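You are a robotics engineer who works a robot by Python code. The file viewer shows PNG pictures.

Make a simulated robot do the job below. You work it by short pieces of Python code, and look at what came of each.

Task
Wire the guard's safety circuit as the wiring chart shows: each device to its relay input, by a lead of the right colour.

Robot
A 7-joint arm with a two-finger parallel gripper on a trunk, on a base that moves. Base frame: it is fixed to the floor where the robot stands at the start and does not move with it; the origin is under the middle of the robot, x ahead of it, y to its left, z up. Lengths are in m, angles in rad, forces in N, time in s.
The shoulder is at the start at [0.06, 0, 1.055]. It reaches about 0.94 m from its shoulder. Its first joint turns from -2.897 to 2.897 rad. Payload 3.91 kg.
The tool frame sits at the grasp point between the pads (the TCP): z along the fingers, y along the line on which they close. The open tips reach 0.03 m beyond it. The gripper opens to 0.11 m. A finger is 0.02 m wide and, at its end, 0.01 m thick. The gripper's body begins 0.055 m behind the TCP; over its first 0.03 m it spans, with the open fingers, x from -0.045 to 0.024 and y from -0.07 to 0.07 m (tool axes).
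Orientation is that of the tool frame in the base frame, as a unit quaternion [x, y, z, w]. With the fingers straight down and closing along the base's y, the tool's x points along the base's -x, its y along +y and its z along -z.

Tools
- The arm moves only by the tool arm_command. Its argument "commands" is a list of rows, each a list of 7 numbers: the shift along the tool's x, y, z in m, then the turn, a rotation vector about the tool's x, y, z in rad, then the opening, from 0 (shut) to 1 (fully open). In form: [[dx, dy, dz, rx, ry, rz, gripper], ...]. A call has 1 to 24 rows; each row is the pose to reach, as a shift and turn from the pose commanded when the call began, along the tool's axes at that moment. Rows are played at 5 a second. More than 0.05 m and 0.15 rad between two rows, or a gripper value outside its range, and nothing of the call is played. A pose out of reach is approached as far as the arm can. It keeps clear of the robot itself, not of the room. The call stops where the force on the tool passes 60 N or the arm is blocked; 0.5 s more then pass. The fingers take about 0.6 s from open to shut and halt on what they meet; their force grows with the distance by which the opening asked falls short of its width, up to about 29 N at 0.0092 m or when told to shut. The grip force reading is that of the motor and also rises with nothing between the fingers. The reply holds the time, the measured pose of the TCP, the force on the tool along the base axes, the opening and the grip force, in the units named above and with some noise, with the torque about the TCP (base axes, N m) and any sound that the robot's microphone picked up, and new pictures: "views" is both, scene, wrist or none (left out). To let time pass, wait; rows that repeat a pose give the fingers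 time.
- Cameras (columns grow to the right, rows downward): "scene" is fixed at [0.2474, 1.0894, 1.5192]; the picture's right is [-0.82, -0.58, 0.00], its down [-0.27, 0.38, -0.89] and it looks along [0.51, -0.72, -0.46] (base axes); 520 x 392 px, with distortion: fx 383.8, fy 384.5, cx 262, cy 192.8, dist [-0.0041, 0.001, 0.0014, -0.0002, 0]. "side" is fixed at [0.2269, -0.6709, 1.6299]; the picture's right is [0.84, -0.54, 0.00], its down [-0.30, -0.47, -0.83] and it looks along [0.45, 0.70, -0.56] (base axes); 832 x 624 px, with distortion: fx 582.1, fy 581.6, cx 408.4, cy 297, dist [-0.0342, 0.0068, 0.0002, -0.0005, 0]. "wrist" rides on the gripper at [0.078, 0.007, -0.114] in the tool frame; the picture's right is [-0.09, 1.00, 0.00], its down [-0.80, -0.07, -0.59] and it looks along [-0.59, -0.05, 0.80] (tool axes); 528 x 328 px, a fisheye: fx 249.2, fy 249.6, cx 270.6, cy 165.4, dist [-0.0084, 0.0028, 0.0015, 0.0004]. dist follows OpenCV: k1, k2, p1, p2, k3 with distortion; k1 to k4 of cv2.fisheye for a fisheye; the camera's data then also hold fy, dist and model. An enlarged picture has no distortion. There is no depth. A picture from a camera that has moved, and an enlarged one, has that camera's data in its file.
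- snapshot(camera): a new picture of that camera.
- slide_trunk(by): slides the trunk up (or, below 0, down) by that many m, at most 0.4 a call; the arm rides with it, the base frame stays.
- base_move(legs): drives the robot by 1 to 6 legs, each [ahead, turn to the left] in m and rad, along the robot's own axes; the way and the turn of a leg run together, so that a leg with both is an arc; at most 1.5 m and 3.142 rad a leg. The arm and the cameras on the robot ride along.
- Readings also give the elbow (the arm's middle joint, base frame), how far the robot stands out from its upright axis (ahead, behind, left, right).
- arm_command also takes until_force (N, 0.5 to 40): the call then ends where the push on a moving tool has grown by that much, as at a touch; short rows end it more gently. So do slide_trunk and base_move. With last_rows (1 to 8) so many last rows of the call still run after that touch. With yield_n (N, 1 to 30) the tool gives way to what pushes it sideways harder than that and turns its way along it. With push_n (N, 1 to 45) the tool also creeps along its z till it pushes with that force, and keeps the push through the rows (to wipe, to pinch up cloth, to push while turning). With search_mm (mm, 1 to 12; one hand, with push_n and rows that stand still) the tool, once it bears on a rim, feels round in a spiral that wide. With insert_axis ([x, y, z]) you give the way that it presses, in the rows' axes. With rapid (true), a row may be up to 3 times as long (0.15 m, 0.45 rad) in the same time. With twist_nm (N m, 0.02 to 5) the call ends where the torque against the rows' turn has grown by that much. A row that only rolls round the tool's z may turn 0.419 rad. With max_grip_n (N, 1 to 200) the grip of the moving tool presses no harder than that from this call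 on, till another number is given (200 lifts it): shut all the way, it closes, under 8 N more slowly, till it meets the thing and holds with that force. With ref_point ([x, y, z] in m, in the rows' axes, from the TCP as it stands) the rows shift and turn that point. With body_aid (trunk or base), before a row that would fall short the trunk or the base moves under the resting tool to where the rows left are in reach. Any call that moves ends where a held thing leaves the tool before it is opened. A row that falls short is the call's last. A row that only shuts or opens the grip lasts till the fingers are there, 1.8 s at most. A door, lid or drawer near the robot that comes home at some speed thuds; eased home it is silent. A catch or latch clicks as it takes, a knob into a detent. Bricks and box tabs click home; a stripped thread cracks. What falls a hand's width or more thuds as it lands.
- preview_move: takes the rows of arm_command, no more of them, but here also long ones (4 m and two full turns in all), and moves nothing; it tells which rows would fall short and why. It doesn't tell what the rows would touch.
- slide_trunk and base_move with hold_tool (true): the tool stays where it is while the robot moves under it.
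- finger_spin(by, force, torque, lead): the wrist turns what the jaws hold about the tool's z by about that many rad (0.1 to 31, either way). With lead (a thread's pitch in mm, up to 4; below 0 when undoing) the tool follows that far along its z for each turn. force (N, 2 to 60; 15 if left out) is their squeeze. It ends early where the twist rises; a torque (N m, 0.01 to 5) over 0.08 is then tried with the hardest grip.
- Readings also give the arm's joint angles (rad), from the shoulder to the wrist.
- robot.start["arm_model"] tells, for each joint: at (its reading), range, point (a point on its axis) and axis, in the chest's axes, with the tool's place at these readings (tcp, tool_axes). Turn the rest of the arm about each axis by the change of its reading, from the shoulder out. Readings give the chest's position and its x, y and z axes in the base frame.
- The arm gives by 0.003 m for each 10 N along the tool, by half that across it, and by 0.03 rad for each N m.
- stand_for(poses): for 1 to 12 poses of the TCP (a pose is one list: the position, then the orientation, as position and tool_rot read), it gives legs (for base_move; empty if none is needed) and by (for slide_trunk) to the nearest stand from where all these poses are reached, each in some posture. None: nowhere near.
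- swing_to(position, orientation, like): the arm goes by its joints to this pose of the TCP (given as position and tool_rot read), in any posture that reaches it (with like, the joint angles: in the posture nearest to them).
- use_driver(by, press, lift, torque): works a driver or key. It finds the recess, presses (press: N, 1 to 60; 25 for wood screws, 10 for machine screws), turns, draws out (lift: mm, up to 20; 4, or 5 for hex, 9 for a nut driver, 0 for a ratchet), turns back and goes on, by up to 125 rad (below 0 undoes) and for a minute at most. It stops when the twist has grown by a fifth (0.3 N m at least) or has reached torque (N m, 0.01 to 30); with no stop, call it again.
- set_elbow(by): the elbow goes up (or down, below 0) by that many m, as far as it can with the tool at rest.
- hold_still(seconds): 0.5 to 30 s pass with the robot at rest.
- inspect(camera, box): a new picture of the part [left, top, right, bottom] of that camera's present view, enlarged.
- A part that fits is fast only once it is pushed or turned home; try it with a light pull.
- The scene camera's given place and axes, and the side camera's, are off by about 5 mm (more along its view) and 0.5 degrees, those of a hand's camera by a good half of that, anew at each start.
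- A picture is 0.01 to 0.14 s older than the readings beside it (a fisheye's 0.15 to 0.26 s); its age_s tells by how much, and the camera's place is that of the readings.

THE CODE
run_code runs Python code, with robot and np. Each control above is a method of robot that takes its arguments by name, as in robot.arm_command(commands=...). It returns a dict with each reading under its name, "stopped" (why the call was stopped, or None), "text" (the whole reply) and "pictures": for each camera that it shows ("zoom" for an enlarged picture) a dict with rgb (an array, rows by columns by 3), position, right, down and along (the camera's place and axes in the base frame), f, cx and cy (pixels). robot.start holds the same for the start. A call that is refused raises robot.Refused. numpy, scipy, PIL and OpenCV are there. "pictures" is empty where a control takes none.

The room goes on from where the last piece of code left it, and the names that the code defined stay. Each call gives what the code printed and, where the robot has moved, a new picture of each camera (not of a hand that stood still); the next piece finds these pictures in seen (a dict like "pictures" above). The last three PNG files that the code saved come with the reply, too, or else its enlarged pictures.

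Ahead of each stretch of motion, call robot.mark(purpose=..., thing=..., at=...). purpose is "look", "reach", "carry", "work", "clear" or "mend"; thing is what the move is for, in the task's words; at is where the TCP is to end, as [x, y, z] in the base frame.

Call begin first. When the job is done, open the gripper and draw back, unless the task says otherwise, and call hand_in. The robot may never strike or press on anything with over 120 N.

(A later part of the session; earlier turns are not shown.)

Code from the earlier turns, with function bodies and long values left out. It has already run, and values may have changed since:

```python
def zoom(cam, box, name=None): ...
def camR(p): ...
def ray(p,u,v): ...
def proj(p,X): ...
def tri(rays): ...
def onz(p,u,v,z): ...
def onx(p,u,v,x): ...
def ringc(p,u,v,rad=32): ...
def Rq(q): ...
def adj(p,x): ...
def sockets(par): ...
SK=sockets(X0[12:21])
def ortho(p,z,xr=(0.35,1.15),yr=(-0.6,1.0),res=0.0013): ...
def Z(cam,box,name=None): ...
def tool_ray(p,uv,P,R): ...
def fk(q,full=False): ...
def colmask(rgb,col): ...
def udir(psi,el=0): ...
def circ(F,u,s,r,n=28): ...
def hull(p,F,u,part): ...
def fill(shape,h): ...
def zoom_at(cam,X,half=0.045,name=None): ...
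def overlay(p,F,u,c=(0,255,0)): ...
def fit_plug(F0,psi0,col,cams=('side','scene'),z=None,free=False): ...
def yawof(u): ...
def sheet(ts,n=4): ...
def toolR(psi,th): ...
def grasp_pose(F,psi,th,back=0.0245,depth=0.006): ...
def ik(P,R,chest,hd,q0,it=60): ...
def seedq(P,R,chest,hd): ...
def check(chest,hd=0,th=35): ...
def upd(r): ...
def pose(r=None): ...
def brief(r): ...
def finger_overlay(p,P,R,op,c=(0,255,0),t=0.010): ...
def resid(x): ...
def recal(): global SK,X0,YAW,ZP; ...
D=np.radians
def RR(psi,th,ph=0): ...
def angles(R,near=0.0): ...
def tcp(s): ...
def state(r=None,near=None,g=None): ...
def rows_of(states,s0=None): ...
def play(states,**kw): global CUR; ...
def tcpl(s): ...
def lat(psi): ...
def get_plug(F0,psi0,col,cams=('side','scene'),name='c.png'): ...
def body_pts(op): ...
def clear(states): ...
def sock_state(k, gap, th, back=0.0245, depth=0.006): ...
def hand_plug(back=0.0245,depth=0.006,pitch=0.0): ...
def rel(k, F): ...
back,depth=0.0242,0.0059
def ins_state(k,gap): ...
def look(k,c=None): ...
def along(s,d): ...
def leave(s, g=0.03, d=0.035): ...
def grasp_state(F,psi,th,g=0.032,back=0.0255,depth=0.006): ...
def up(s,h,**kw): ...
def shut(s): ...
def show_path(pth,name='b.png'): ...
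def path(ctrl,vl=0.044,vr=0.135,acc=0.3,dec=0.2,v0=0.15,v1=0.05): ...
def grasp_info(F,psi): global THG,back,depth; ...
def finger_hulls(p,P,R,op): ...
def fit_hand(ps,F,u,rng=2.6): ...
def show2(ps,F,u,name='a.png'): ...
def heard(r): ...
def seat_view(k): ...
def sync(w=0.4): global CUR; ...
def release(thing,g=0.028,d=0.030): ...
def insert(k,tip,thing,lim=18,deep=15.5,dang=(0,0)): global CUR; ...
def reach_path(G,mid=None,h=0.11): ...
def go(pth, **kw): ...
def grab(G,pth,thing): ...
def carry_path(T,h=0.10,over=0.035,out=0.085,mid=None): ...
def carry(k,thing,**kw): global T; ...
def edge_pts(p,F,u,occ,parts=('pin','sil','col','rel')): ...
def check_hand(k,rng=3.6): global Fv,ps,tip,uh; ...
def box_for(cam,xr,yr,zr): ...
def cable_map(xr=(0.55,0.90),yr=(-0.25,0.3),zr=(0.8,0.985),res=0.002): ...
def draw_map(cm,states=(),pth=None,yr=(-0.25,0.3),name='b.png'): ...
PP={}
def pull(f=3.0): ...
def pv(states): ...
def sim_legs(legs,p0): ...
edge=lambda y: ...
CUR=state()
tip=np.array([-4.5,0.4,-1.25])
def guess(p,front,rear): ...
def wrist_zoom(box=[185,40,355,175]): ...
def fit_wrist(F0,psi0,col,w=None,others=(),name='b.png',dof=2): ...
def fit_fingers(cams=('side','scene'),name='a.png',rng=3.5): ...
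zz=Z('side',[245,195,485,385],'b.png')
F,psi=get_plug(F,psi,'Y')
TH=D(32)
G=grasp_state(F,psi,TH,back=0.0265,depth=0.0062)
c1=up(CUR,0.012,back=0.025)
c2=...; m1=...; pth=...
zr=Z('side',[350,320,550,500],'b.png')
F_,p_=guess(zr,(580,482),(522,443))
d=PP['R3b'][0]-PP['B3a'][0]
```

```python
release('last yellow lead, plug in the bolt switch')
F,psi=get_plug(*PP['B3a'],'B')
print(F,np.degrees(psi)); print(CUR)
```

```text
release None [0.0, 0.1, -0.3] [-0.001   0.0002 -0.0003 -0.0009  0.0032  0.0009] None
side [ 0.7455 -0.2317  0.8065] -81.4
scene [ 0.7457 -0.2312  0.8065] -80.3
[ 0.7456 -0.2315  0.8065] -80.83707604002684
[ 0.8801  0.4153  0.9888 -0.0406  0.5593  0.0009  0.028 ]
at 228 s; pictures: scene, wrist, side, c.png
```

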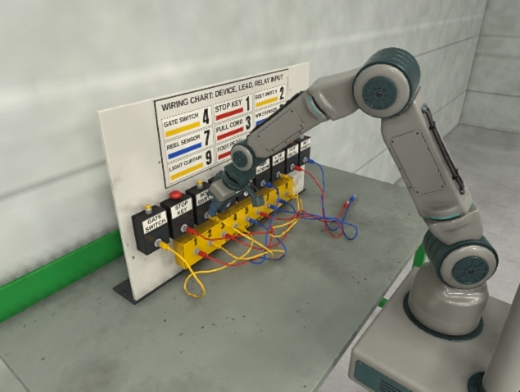

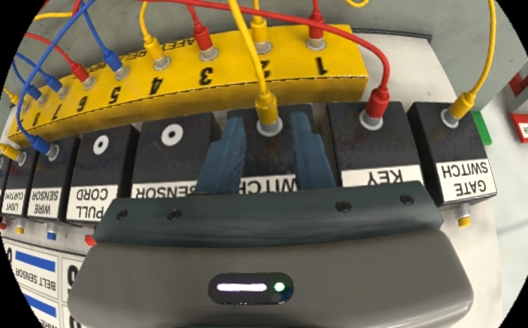

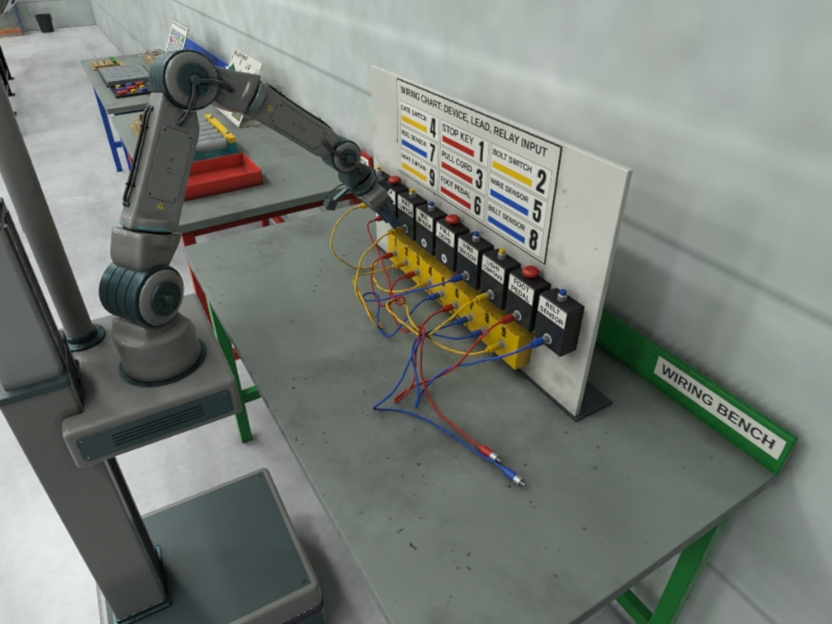

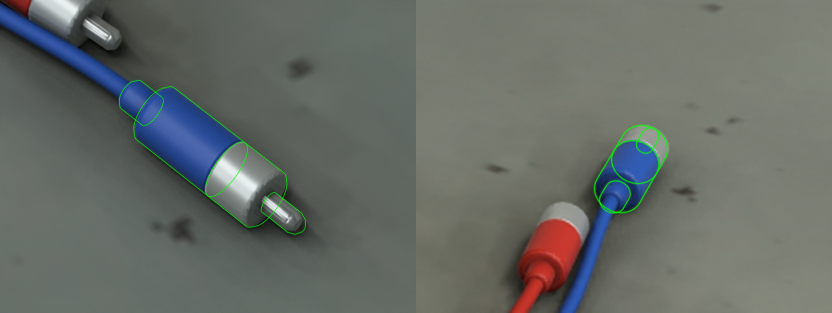

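```python
import inspect as _i
TH=D(32); G=grasp_state(F,psi,TH,back=0.0265,depth=0.0062)
print(G)
c1=up(CUR,0.012,back=0.025)
m1=np.r_[0.755,0.30,1.01,D(-12),TH,0,0.03]
m2=np.r_[0.715,-0.02,1.0,D(-58),TH,0,0.03]
c2=up(G,0.12)
pth=path([CUR,c1,m1,m2,c2,up(G,0.05),up(G,0.025),G],vr=0.144); print(len(pth)); clear(pth); print(pv(pth))
Z('side',[330,220,570,510],'a.png')
```

```text
[ 0.7413 -0.2053  0.8003 -1.4109  0.5585  0.      0.032 ]
22
panel {'tips': (0.038, 0), 'fing': (0.05, 0), 'rail': (0.111, 18), 'bulge': (0.097, 0), 'cam': (0.155, 18), 'wrist': (0.112, 18)} table (0.025, 'fing', 21)
22 rows: every row is in reach
True
at 228 s; pictures: scene, wrist, side, a.png
```

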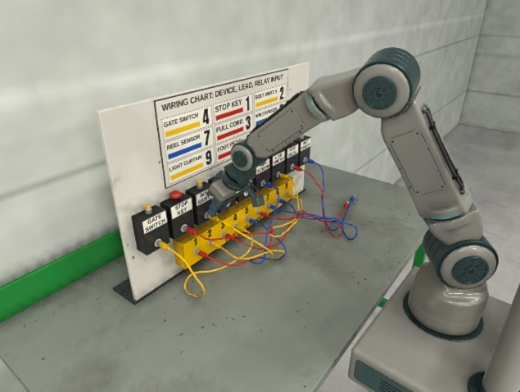

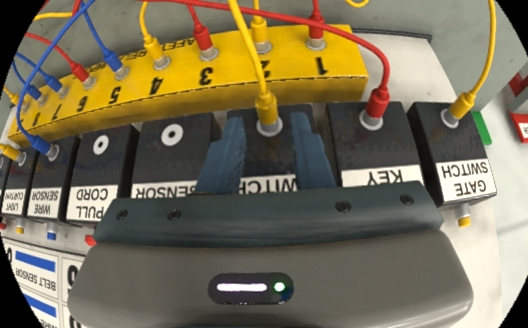

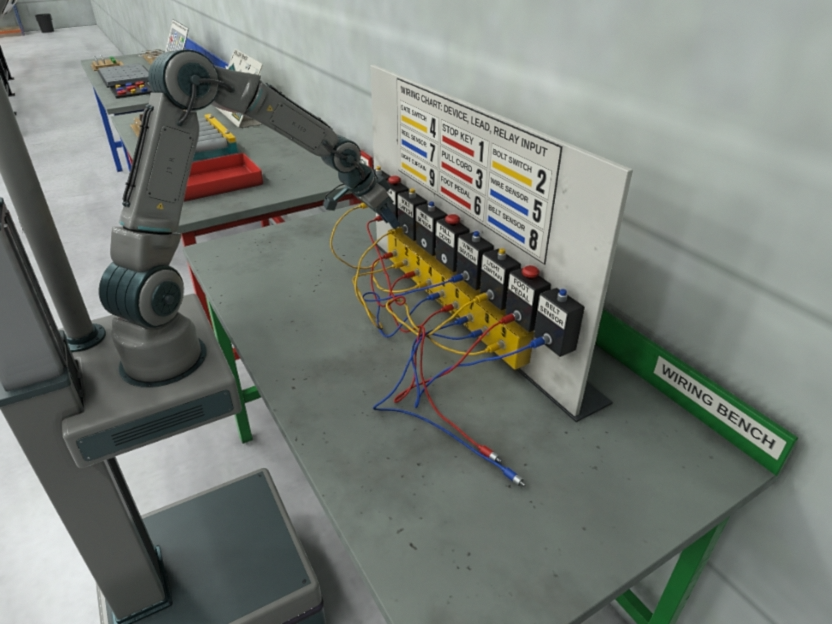

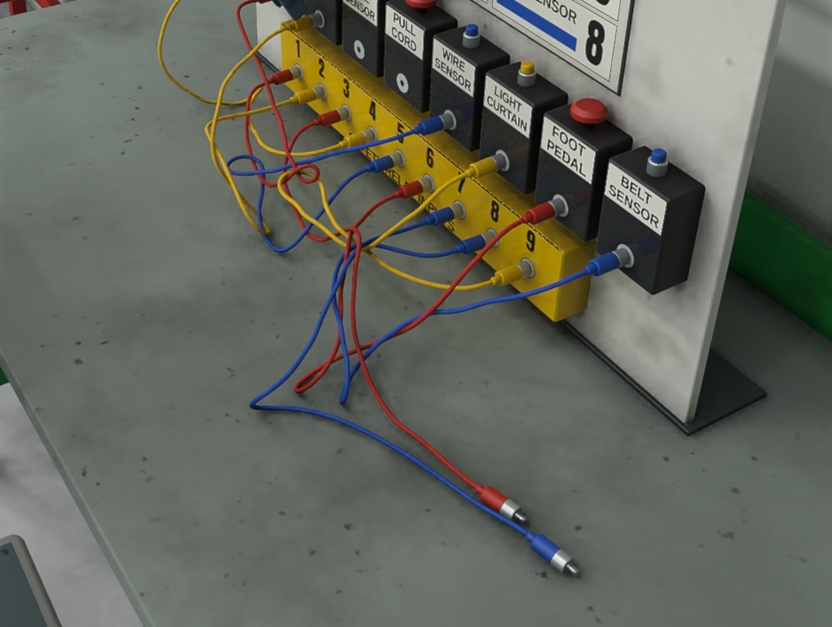

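```python
if grab(G,pth,'blue lead from relay input 7, free plug'):
    T=sock_state('D4',0.007,TH,back,depth+0.0008)
    m1=np.r_[0.71,-0.06,0.99,D(-50),TH,0,CUR[6]]
    m2=np.r_[0.75,0.24,1.005,D(-10),TH,0,CUR[6]]
    pth=path([CUR,up(CUR,0.025),up(CUR,0.1),m1,m2,up(T,0.012,back=0.075),up(T,0.002,back=0.025),T],dec=0.2,vr=0.14); print(len(pth)); clear(pth); assert pv(pth)
    robot.mark(purpose='carry',thing='blue lead, plug to the reel sensor',at=tcpl(T)); r=go(pth); brief(r); sync(); check_hand('D4')
```

```text
{'stopped': None, 'time_s': 233.0, 'position': [0.7392, -0.1998, 0.832], 'contact_force': [0.5, -0.2, -0.6], 'ft_torque': [-0.01, -0.01, 0.02], 'opening': 0.0139, 'grasp_force': 29.2, 'joint angles': [0.323, 1.079, -0.648, 1.44, 0.538, 0.337, 0.321]}
joints allow a turn about the tool's z of: [3.142, -4.538]
[-0.0011 -0.0018  0.001  -0.0006 -0.0011 -0.0044  0.    ]
back 0.0249 depth 0.0052 lateral 0.0014 tilt 31.9
20
panel {'fing': (0.037, 19), 'rail': (0.058, 19), 'bulge': (0.042, 19), 'cam': (0.155, 0), 'wrist': (0.111, 19), 'tips': (0.025, 19)} table (0.038, 'fing', 0)
20 rows: every row is in reach
{'stopped': None, 'time_s': 237.6, 'position': [0.872, 0.3307, 0.9927], 'contact_force': [0.7, 0.9, 0.1], 'ft_torque': [0.01, 0.01, 0.0], 'opening': 0.0138, 'grasp_force': 29.0, 'joint angles': [-0.236, 0.419, -0.194, 1.941, 0.222, 0.234, -0.15]}
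joints allow a turn about the tool's z of: [4.014, -4.014]
side shift mm [ 1.67 -0.33] score 0.65
scene shift mm [-0.59 -1.95] score 0.52
miss mm [np.float64(0.39), np.float64(0.39)]
tip [-4.65  0.45 -0.7 ] model [-6.14  1.55 -1.56] yaw err -0.04
at 238 s; pictures: scene, wrist, side, a.png, b.png
```

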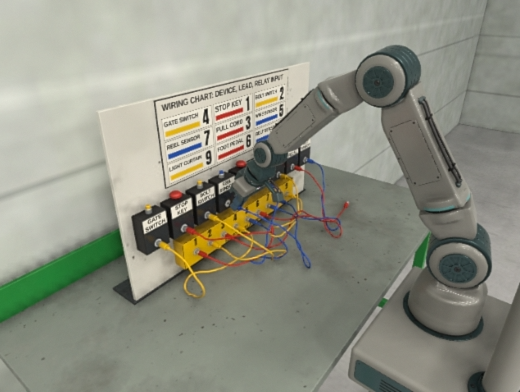

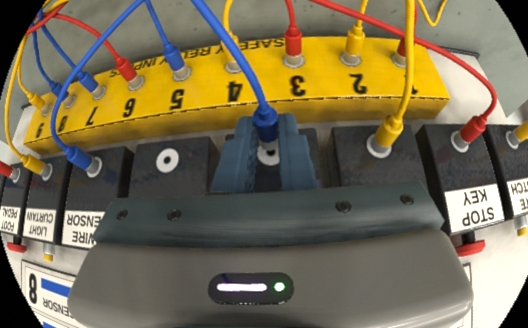

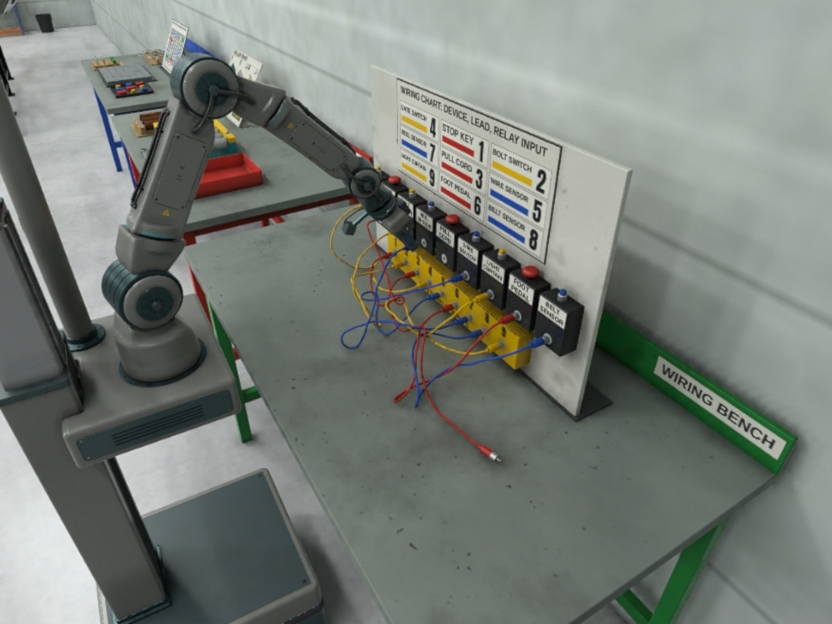

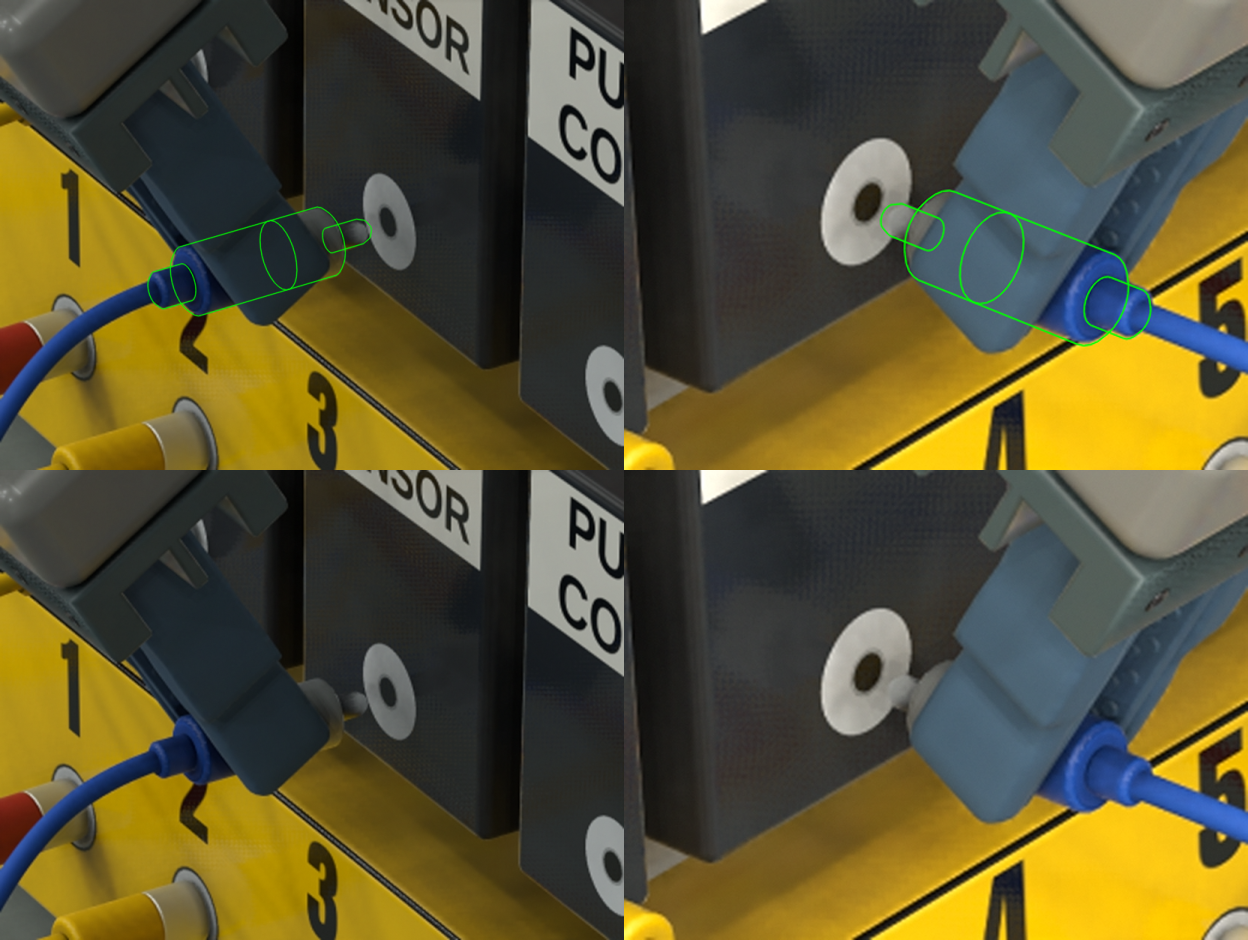

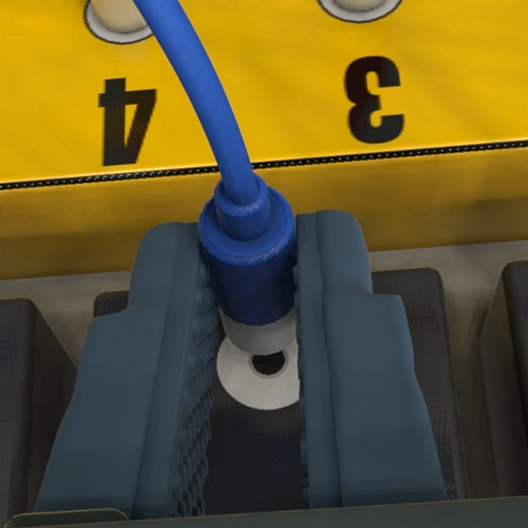

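```python
ok=insert('D4',tip,'blue lead, plug into the reel sensor')
```

```text
push: None | heard snap | force [-10.4  -0.2   0.7] | tip [10.4 -1.8  1.3] | q [-0.229, 0.454, -0.194, 1.874, 0.22, 0.276, -0.148]
pull: force [4.5, 1.2, -0.9] moved mm 0.09 None
OK
at 240 s; pictures: scene, wrist, side, a.png
```

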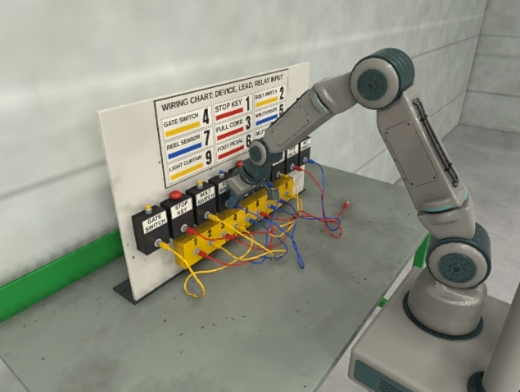

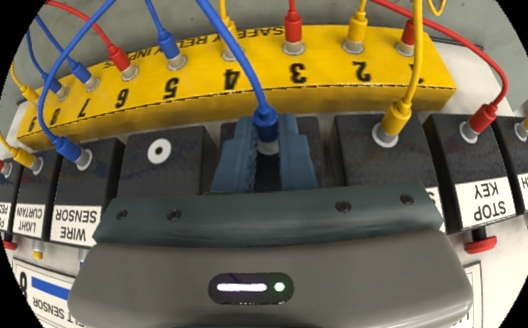

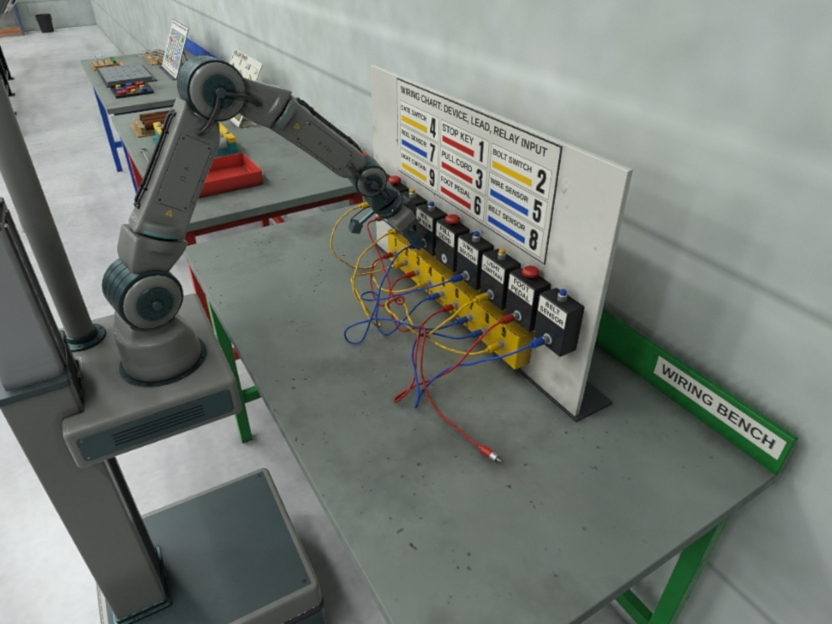

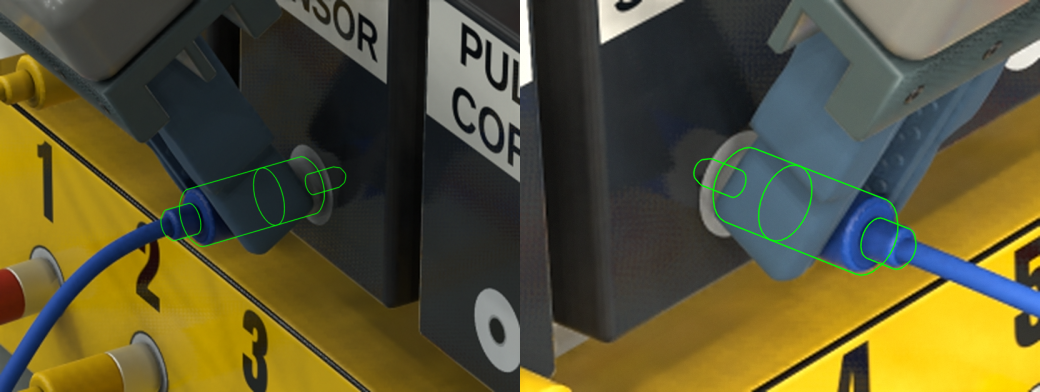

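```python
release('blue lead, plug in the reel sensor')
F,psi=get_plug(*PP['R3b'],'R')
TH=D(32); G=grasp_state(F,psi,TH,back=0.0265,depth=0.0062)
print(G)
c1=up(CUR,0.012,back=0.025)
m1=np.r_[0.76,0.23,1.01,D(-14),TH,0,0.03]
m2=np.r_[0.72,0.0,1.0,D(-58),TH,0,0.03]
c2=up(G,0.13)
pth=path([CUR,c1,m1,m2,c2,up(G,0.05),up(G,0.025),G],vr=0.144); print(len(pth)); clear(pth); print(pv(pth))
Z('side',[320,220,560,480],'a.png')
```

```text
release None [-0.5, 0.5, -0.3] [ 0.0002 -0.0001  0.0002  0.0006 -0.0022  0.002 ] None
side [ 0.7449 -0.169   0.8065] -77.6
scene [ 0.7445 -0.1686  0.8065] -77.8
[ 0.739  -0.1429  0.8003 -1.3559  0.5585  0.      0.032 ]
19
panel {'tips': (0.038, 0), 'fing': (0.05, 0), 'rail': (0.11, 18), 'bulge': (0.097, 0), 'cam': (0.167, 18), 'wrist': (0.124, 18)} table (0.025, 'fing', 18)
19 rows: every row is in reach
True
at 242 s; pictures: scene, wrist, side, c.png, a.png
```

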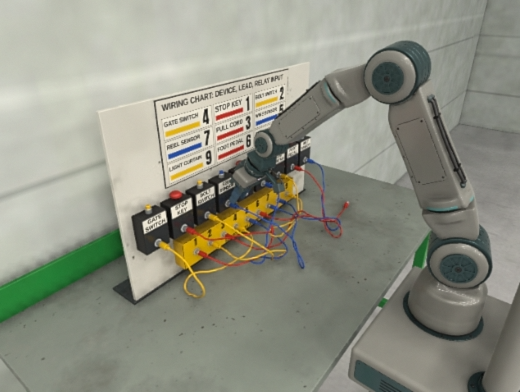

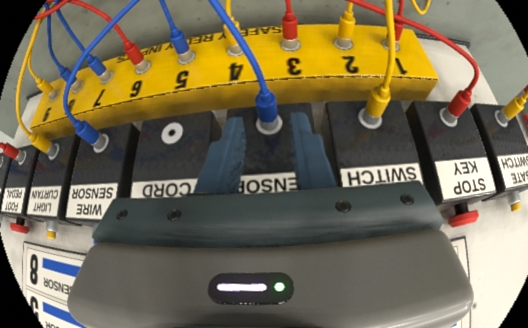

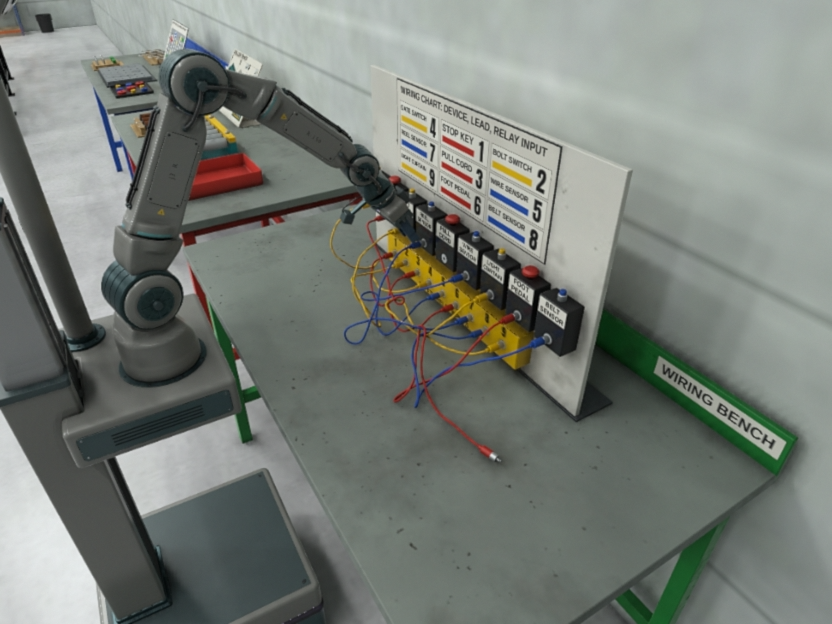

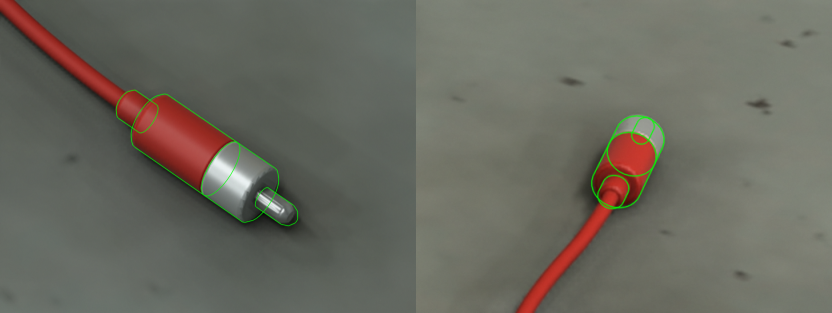

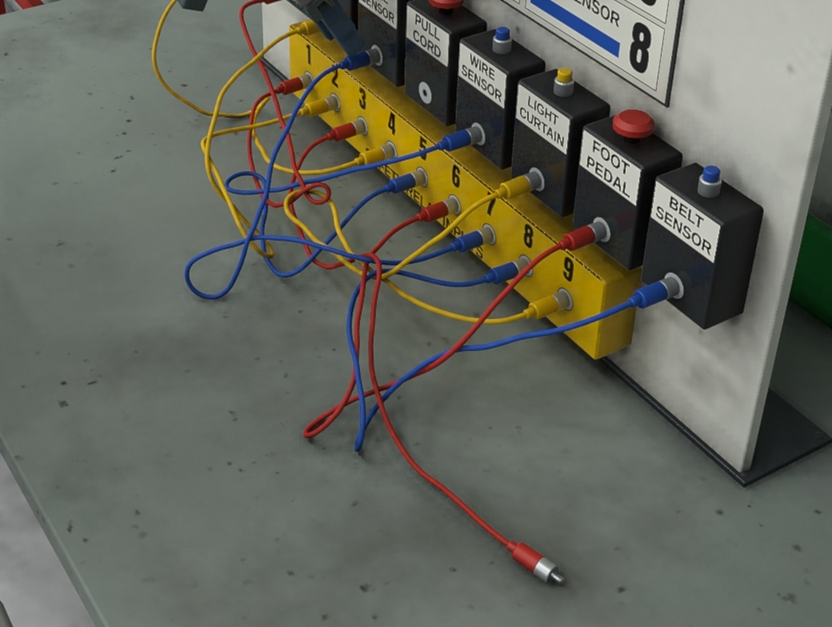

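```python
if grab(G,pth,'red lead from relay input 3, free plug'):
    T=sock_state('D5',0.007,TH,back,depth+0.0008)
    m1=np.r_[0.715,-0.04,0.99,D(-50),TH,0,CUR[6]]
    m2=np.r_[0.755,0.17,1.005,D(-12),TH,0,CUR[6]]
    pth=path([CUR,up(CUR,0.025),up(CUR,0.1),m1,m2,up(T,0.012,back=0.075),up(T,0.002,back=0.025),T],dec=0.2,vr=0.14); print(len(pth)); clear(pth); assert pv(pth)
    robot.mark(purpose='carry',thing='red lead, plug to the pull cord',at=tcpl(T)); r=go(pth); brief(r); sync(); check_hand('D5')
```

```text
{'stopped': None, 'time_s': 246.6, 'position': [0.7378, -0.1358, 0.8298], 'contact_force': [-0.4, 0.7, 2.7], 'ft_torque': [-0.09, -0.03, 0.0], 'opening': 0.014, 'grasp_force': 28.8, 'joint angles': [0.26, 0.963, -0.557, 1.653, 0.337, 0.19, 0.468]}
joints allow a turn about the tool's z of: [3.316, -4.712]
[ 0.0004 -0.0003 -0.0012 -0.0033  0.0052  0.0022  0.    ]
back 0.0261 depth 0.0074 lateral -0.0003 tilt 32.3
17
panel {'tips': (0.026, 16), 'fing': (0.039, 16), 'rail': (0.059, 16), 'bulge': (0.043, 16), 'cam': (0.159, 16), 'wrist': (0.113, 16)} table (0.037, 'fing', 0)
17 rows: every row is in reach
{'stopped': None, 'time_s': 250.5, 'position': [0.8657, 0.2431, 0.9927], 'contact_force': [0.7, -0.4, -0.1], 'ft_torque': [0.0, 0.0, -0.03], 'opening': 0.0137, 'grasp_force': 29.6, 'joint angles': [0.162, 0.417, 0.065, 1.936, 0.206, 0.239, -0.325]}
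joints allow a turn about the tool's z of: [4.189, -3.84]
side shift mm [0.21 0.91] score 0.63
scene shift mm [-0.53  1.01] score 0.75
miss mm [np.float64(0.06), np.float64(0.06)]
tip [-7.28  0.14 -0.74] model [-7.76 -0.08  0.51] yaw err 0.02
at 250 s; pictures: scene, wrist, side, a.png, b.png
```

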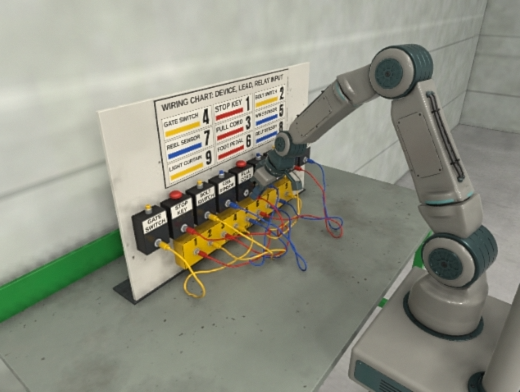

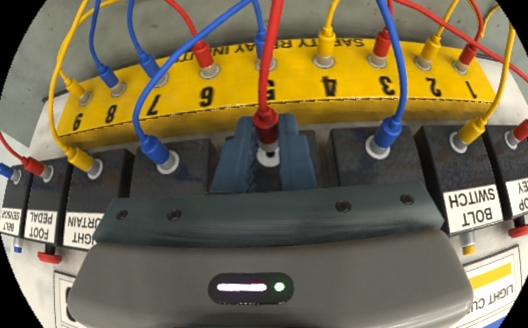

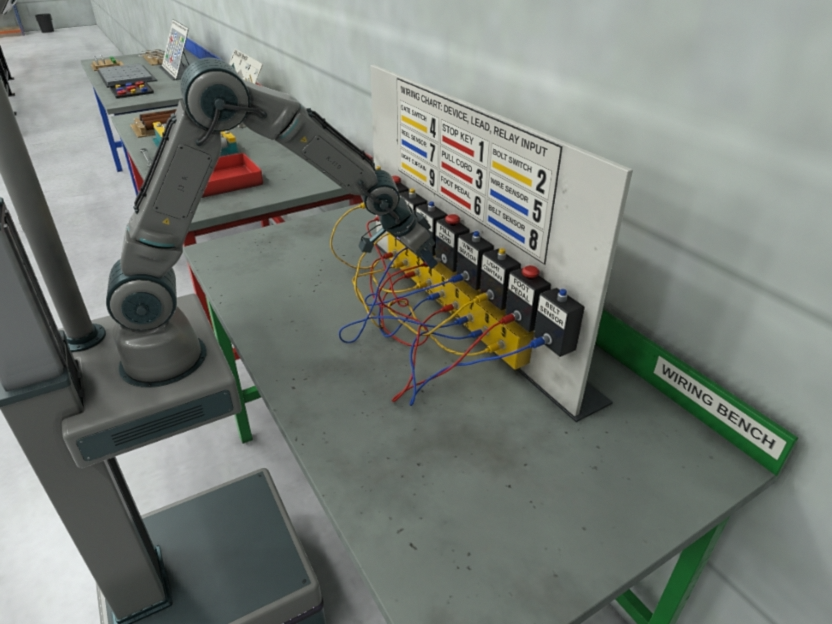

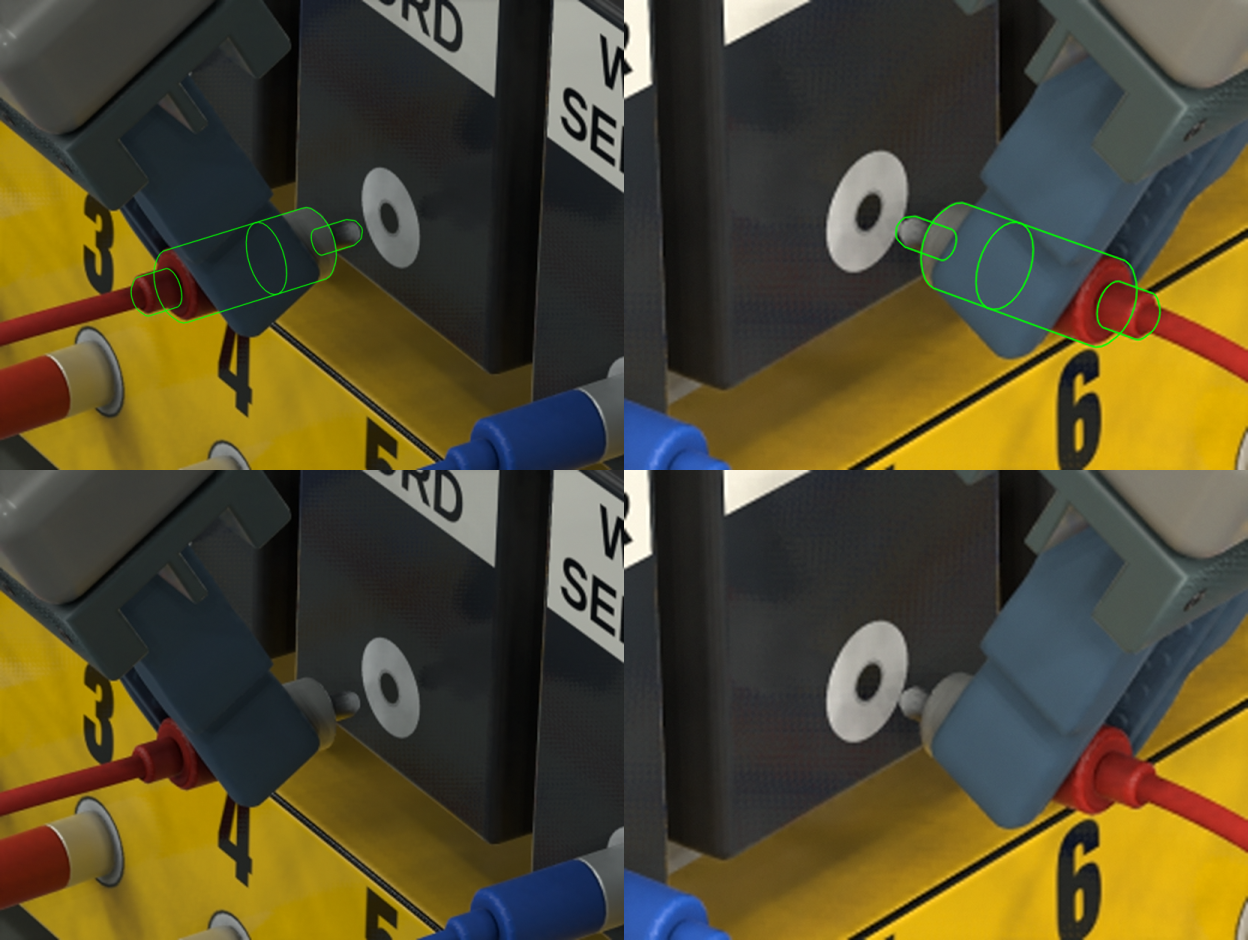

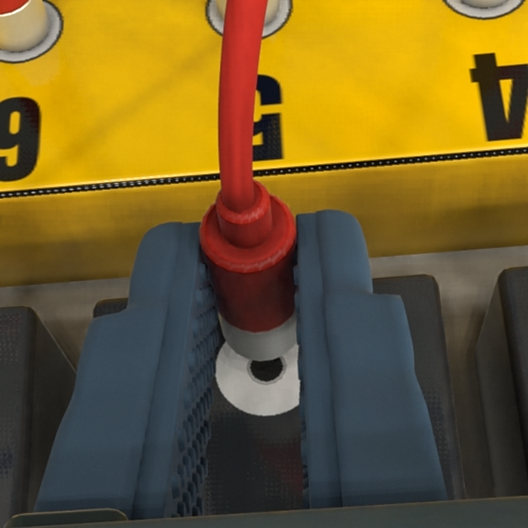

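```python
ok=insert('D5',tip,'red lead, plug into the pull cord')
```

```text
push: None | heard snap | force [-12.    1.2   0. ] | tip [10.7  0.  -0.4] | q [0.14, 0.457, 0.042, 1.859, 0.194, 0.29, -0.305]
pull: force [3.0, 2.2, -0.4] moved mm 0.15 None
OK
at 253 s; pictures: scene, wrist, side, a.png
```

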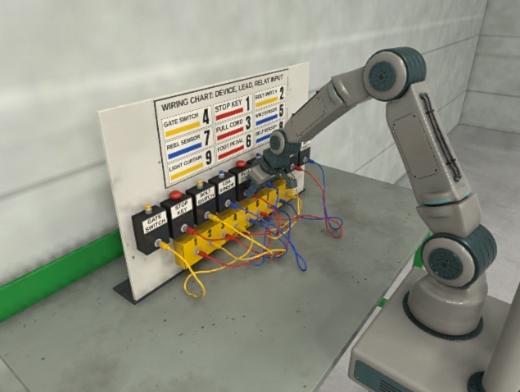

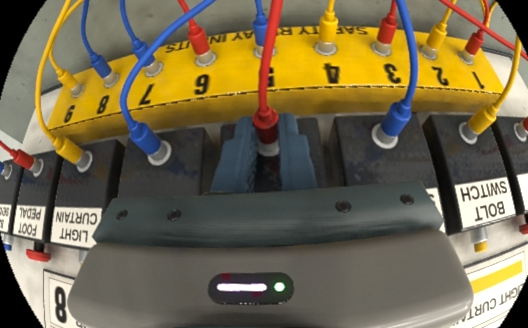

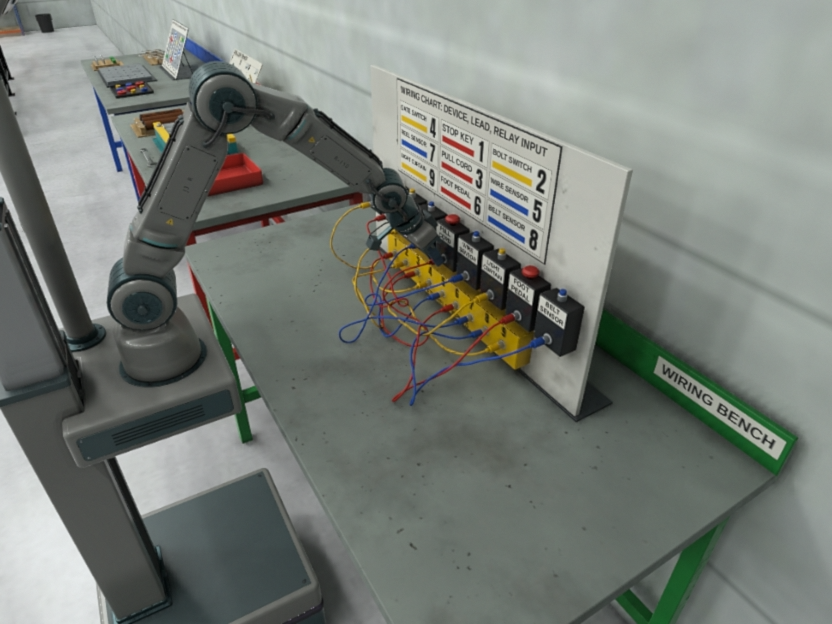

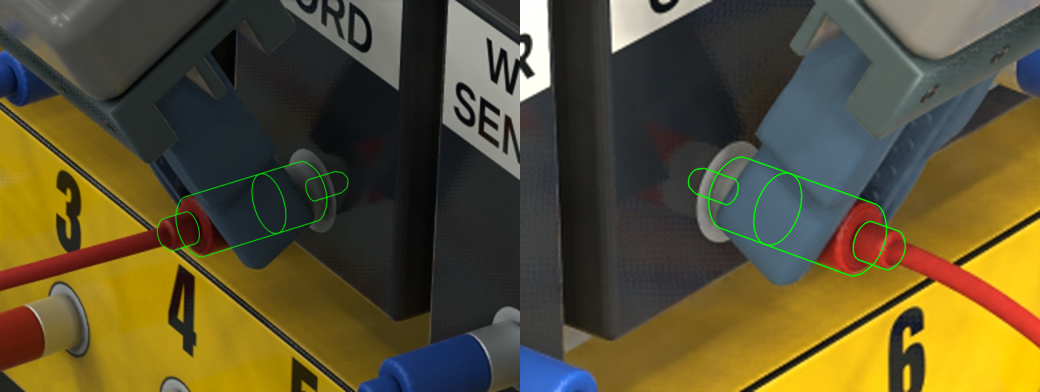

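```python
release('red lead, plug in the pull cord')
E=up(CUR,0.11,back=0.19); E[6]=0.11
c1=up(CUR,0.03,back=0.04); c1[6]=0.04
pth=path([CUR,c1,E]); print(len(pth)); clear(pth); assert pv(pth)
robot.mark(purpose='clear',thing='the wired safety circuit',at=tcpl(E)); r=go(pth); brief(r); sync()
Z('side',[320,180,590,420],'a.png')
Z('scene',[125,140,355,310],'b.png')
Z('side',[385,65,585,270],'c.png')
```

```text
release None [0.3, -0.4, -0.2] [ 0.0003 -0.0016  0.0016  0.0027  0.0024  0.0019] None
9
panel {'tips': (0.037, 0), 'fing': (0.049, 0), 'rail': (0.11, 0), 'bulge': (0.096, 0), 'cam': (0.209, 0), 'wrist': (0.123, 0)} table (0.22, 'fing', 0)
9 rows: every row is in reach
{'stopped': None, 'time_s': 256.7, 'position': [0.6759, 0.2497, 1.1293], 'contact_force': [-0.5, 0.2, 0.2], 'ft_torque': [-0.03, -0.01, -0.02], 'opening': 0.1075, 'grasp_force': 0.0, 'joint angles': [0.195, -0.234, -0.017, 2.288, 0.244, 0.555, -0.415]}
joints allow a turn about the tool's z of: [4.189, -3.84]
at 257 s; pictures: scene, wrist, side, a.png, b.png, c.png
```

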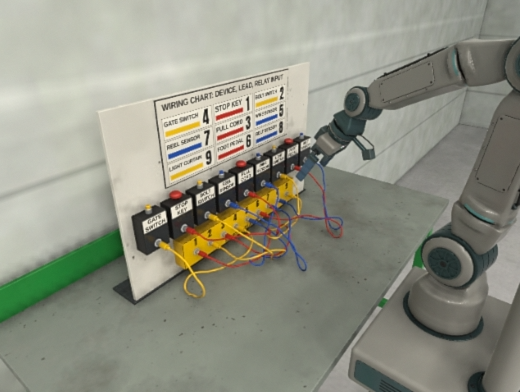

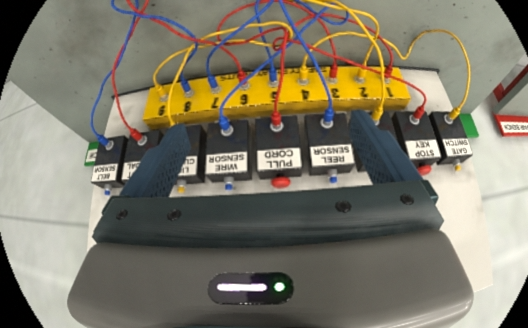

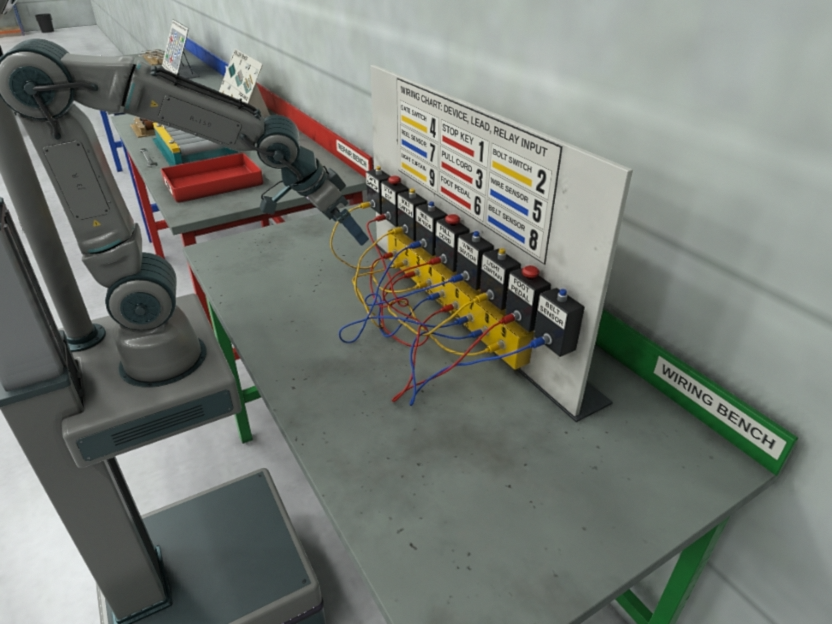

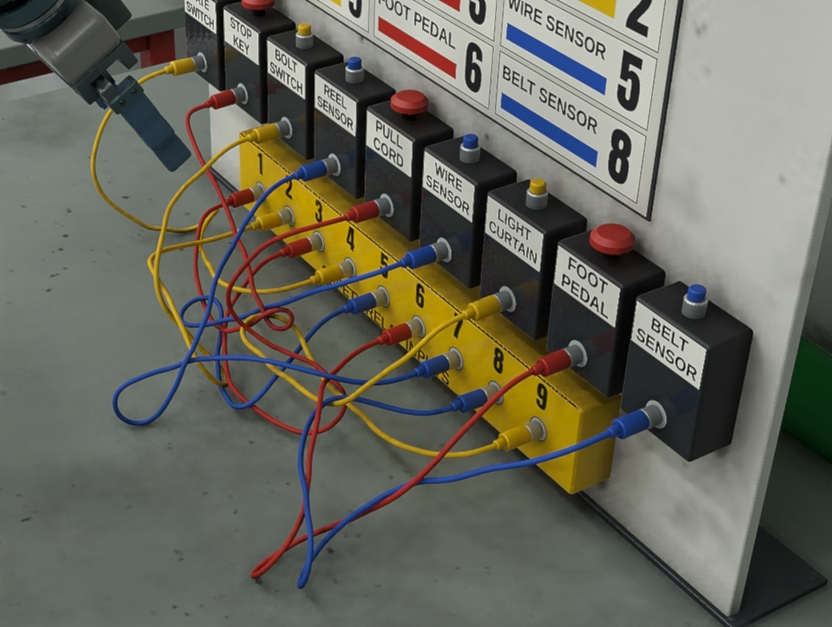

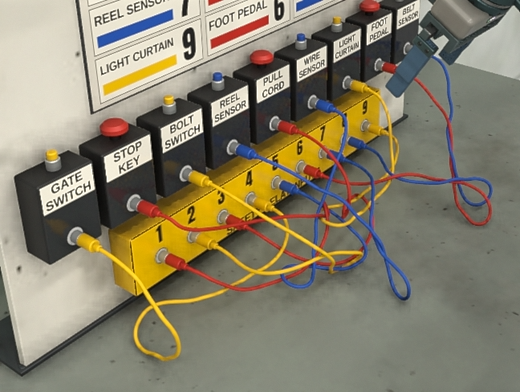

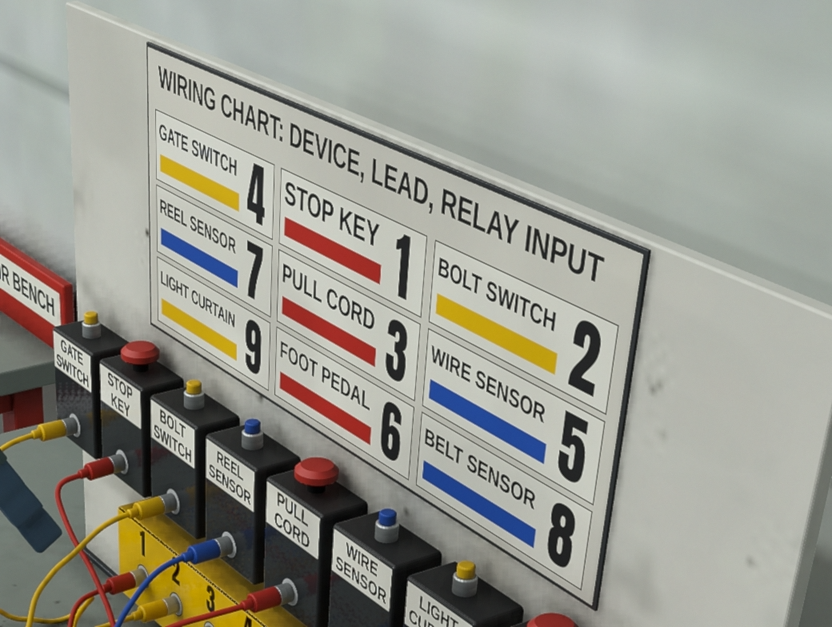

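```python
import cv2
from PIL import Image, ImageDraw
pic=robot.snapshot(camera='side')['pictures']['side']
def _pj(p,P):
    d=np.array(P)-np.array(p['position']); 
    return np.array([p['cx']+p['f']*d@np.array(p['right'])/(d@np.array(p['along'])), p['cy']+p['f']*d@np.array(p['down'])/(d@np.array(p['along']))])
tiles=[]
for k in ['D%d'%i for i in range(1,10)]+['R%d'%i for i in range(1,10)]:
    u=_pj(pic,np.array(SK[k])[:3]-np.array([0.014,0,0]))
    z=robot.inspect(camera='side',box=[int(u[0]-20),int(u[1]-15),int(u[0]+20),int(u[1]+15)])['pictures']['zoom']['rgb']
    im=Image.fromarray(np.asarray(z).astype('uint8')).resize((260,195)); ImageDraw.Draw(im).text((4,4),k,fill=(0,255,0)); tiles.append(im)
W=Image.new('RGB',(260*5,195*4))
for i,t in enumerate(tiles):
    j=i if i<9 else i+1
    W.paste(t,((j%5)*260,(j//5)*195))
W.save('c.png')
Z('side',[330,230,480,365],'a.png')
Z('scene',[175,195,310,300],'b.png')
```

```text
at 257 s; pictures: c.png, a.png, b.png
```

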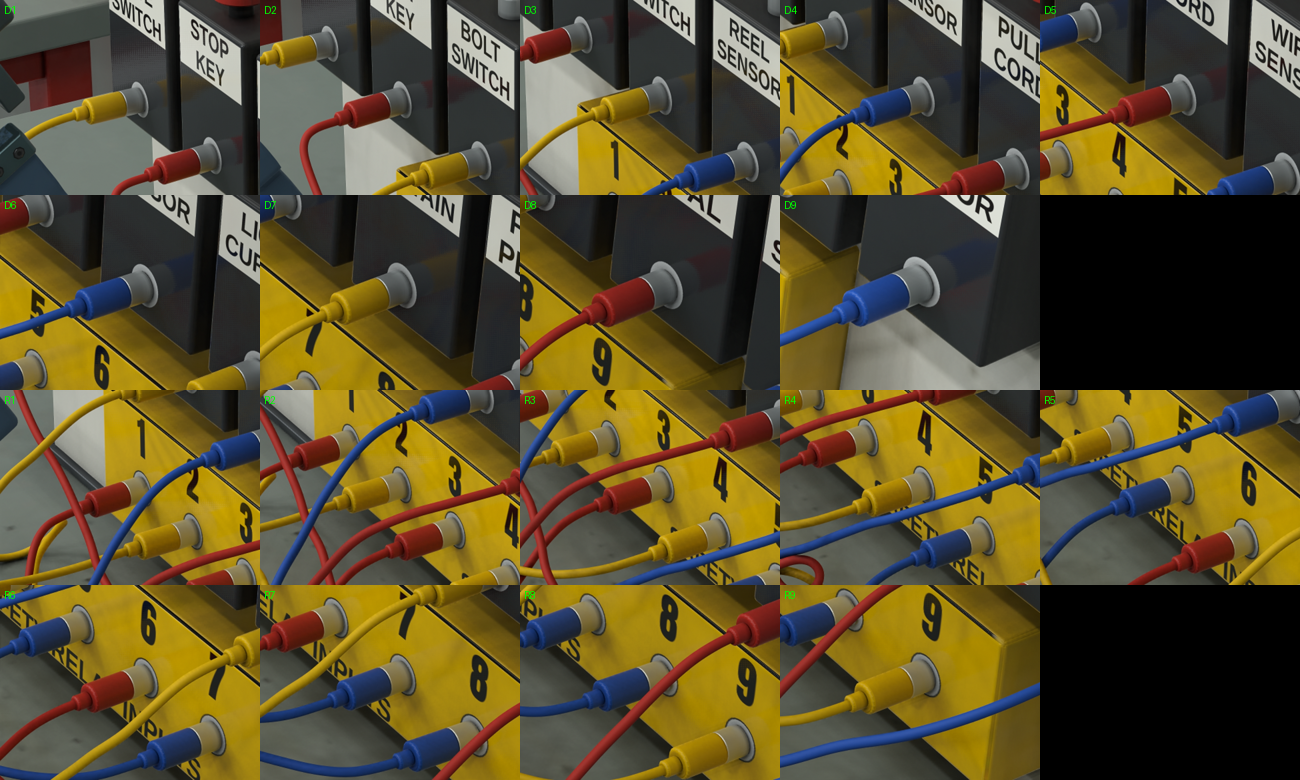

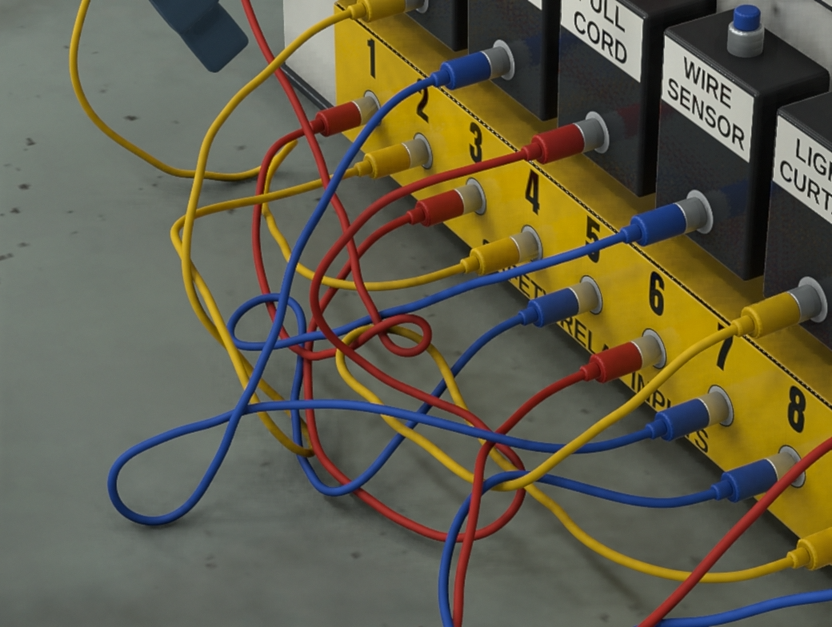

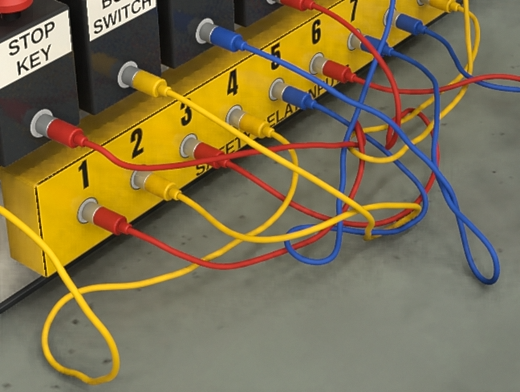

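Request:
hand_in()

```text
Handed in.
```

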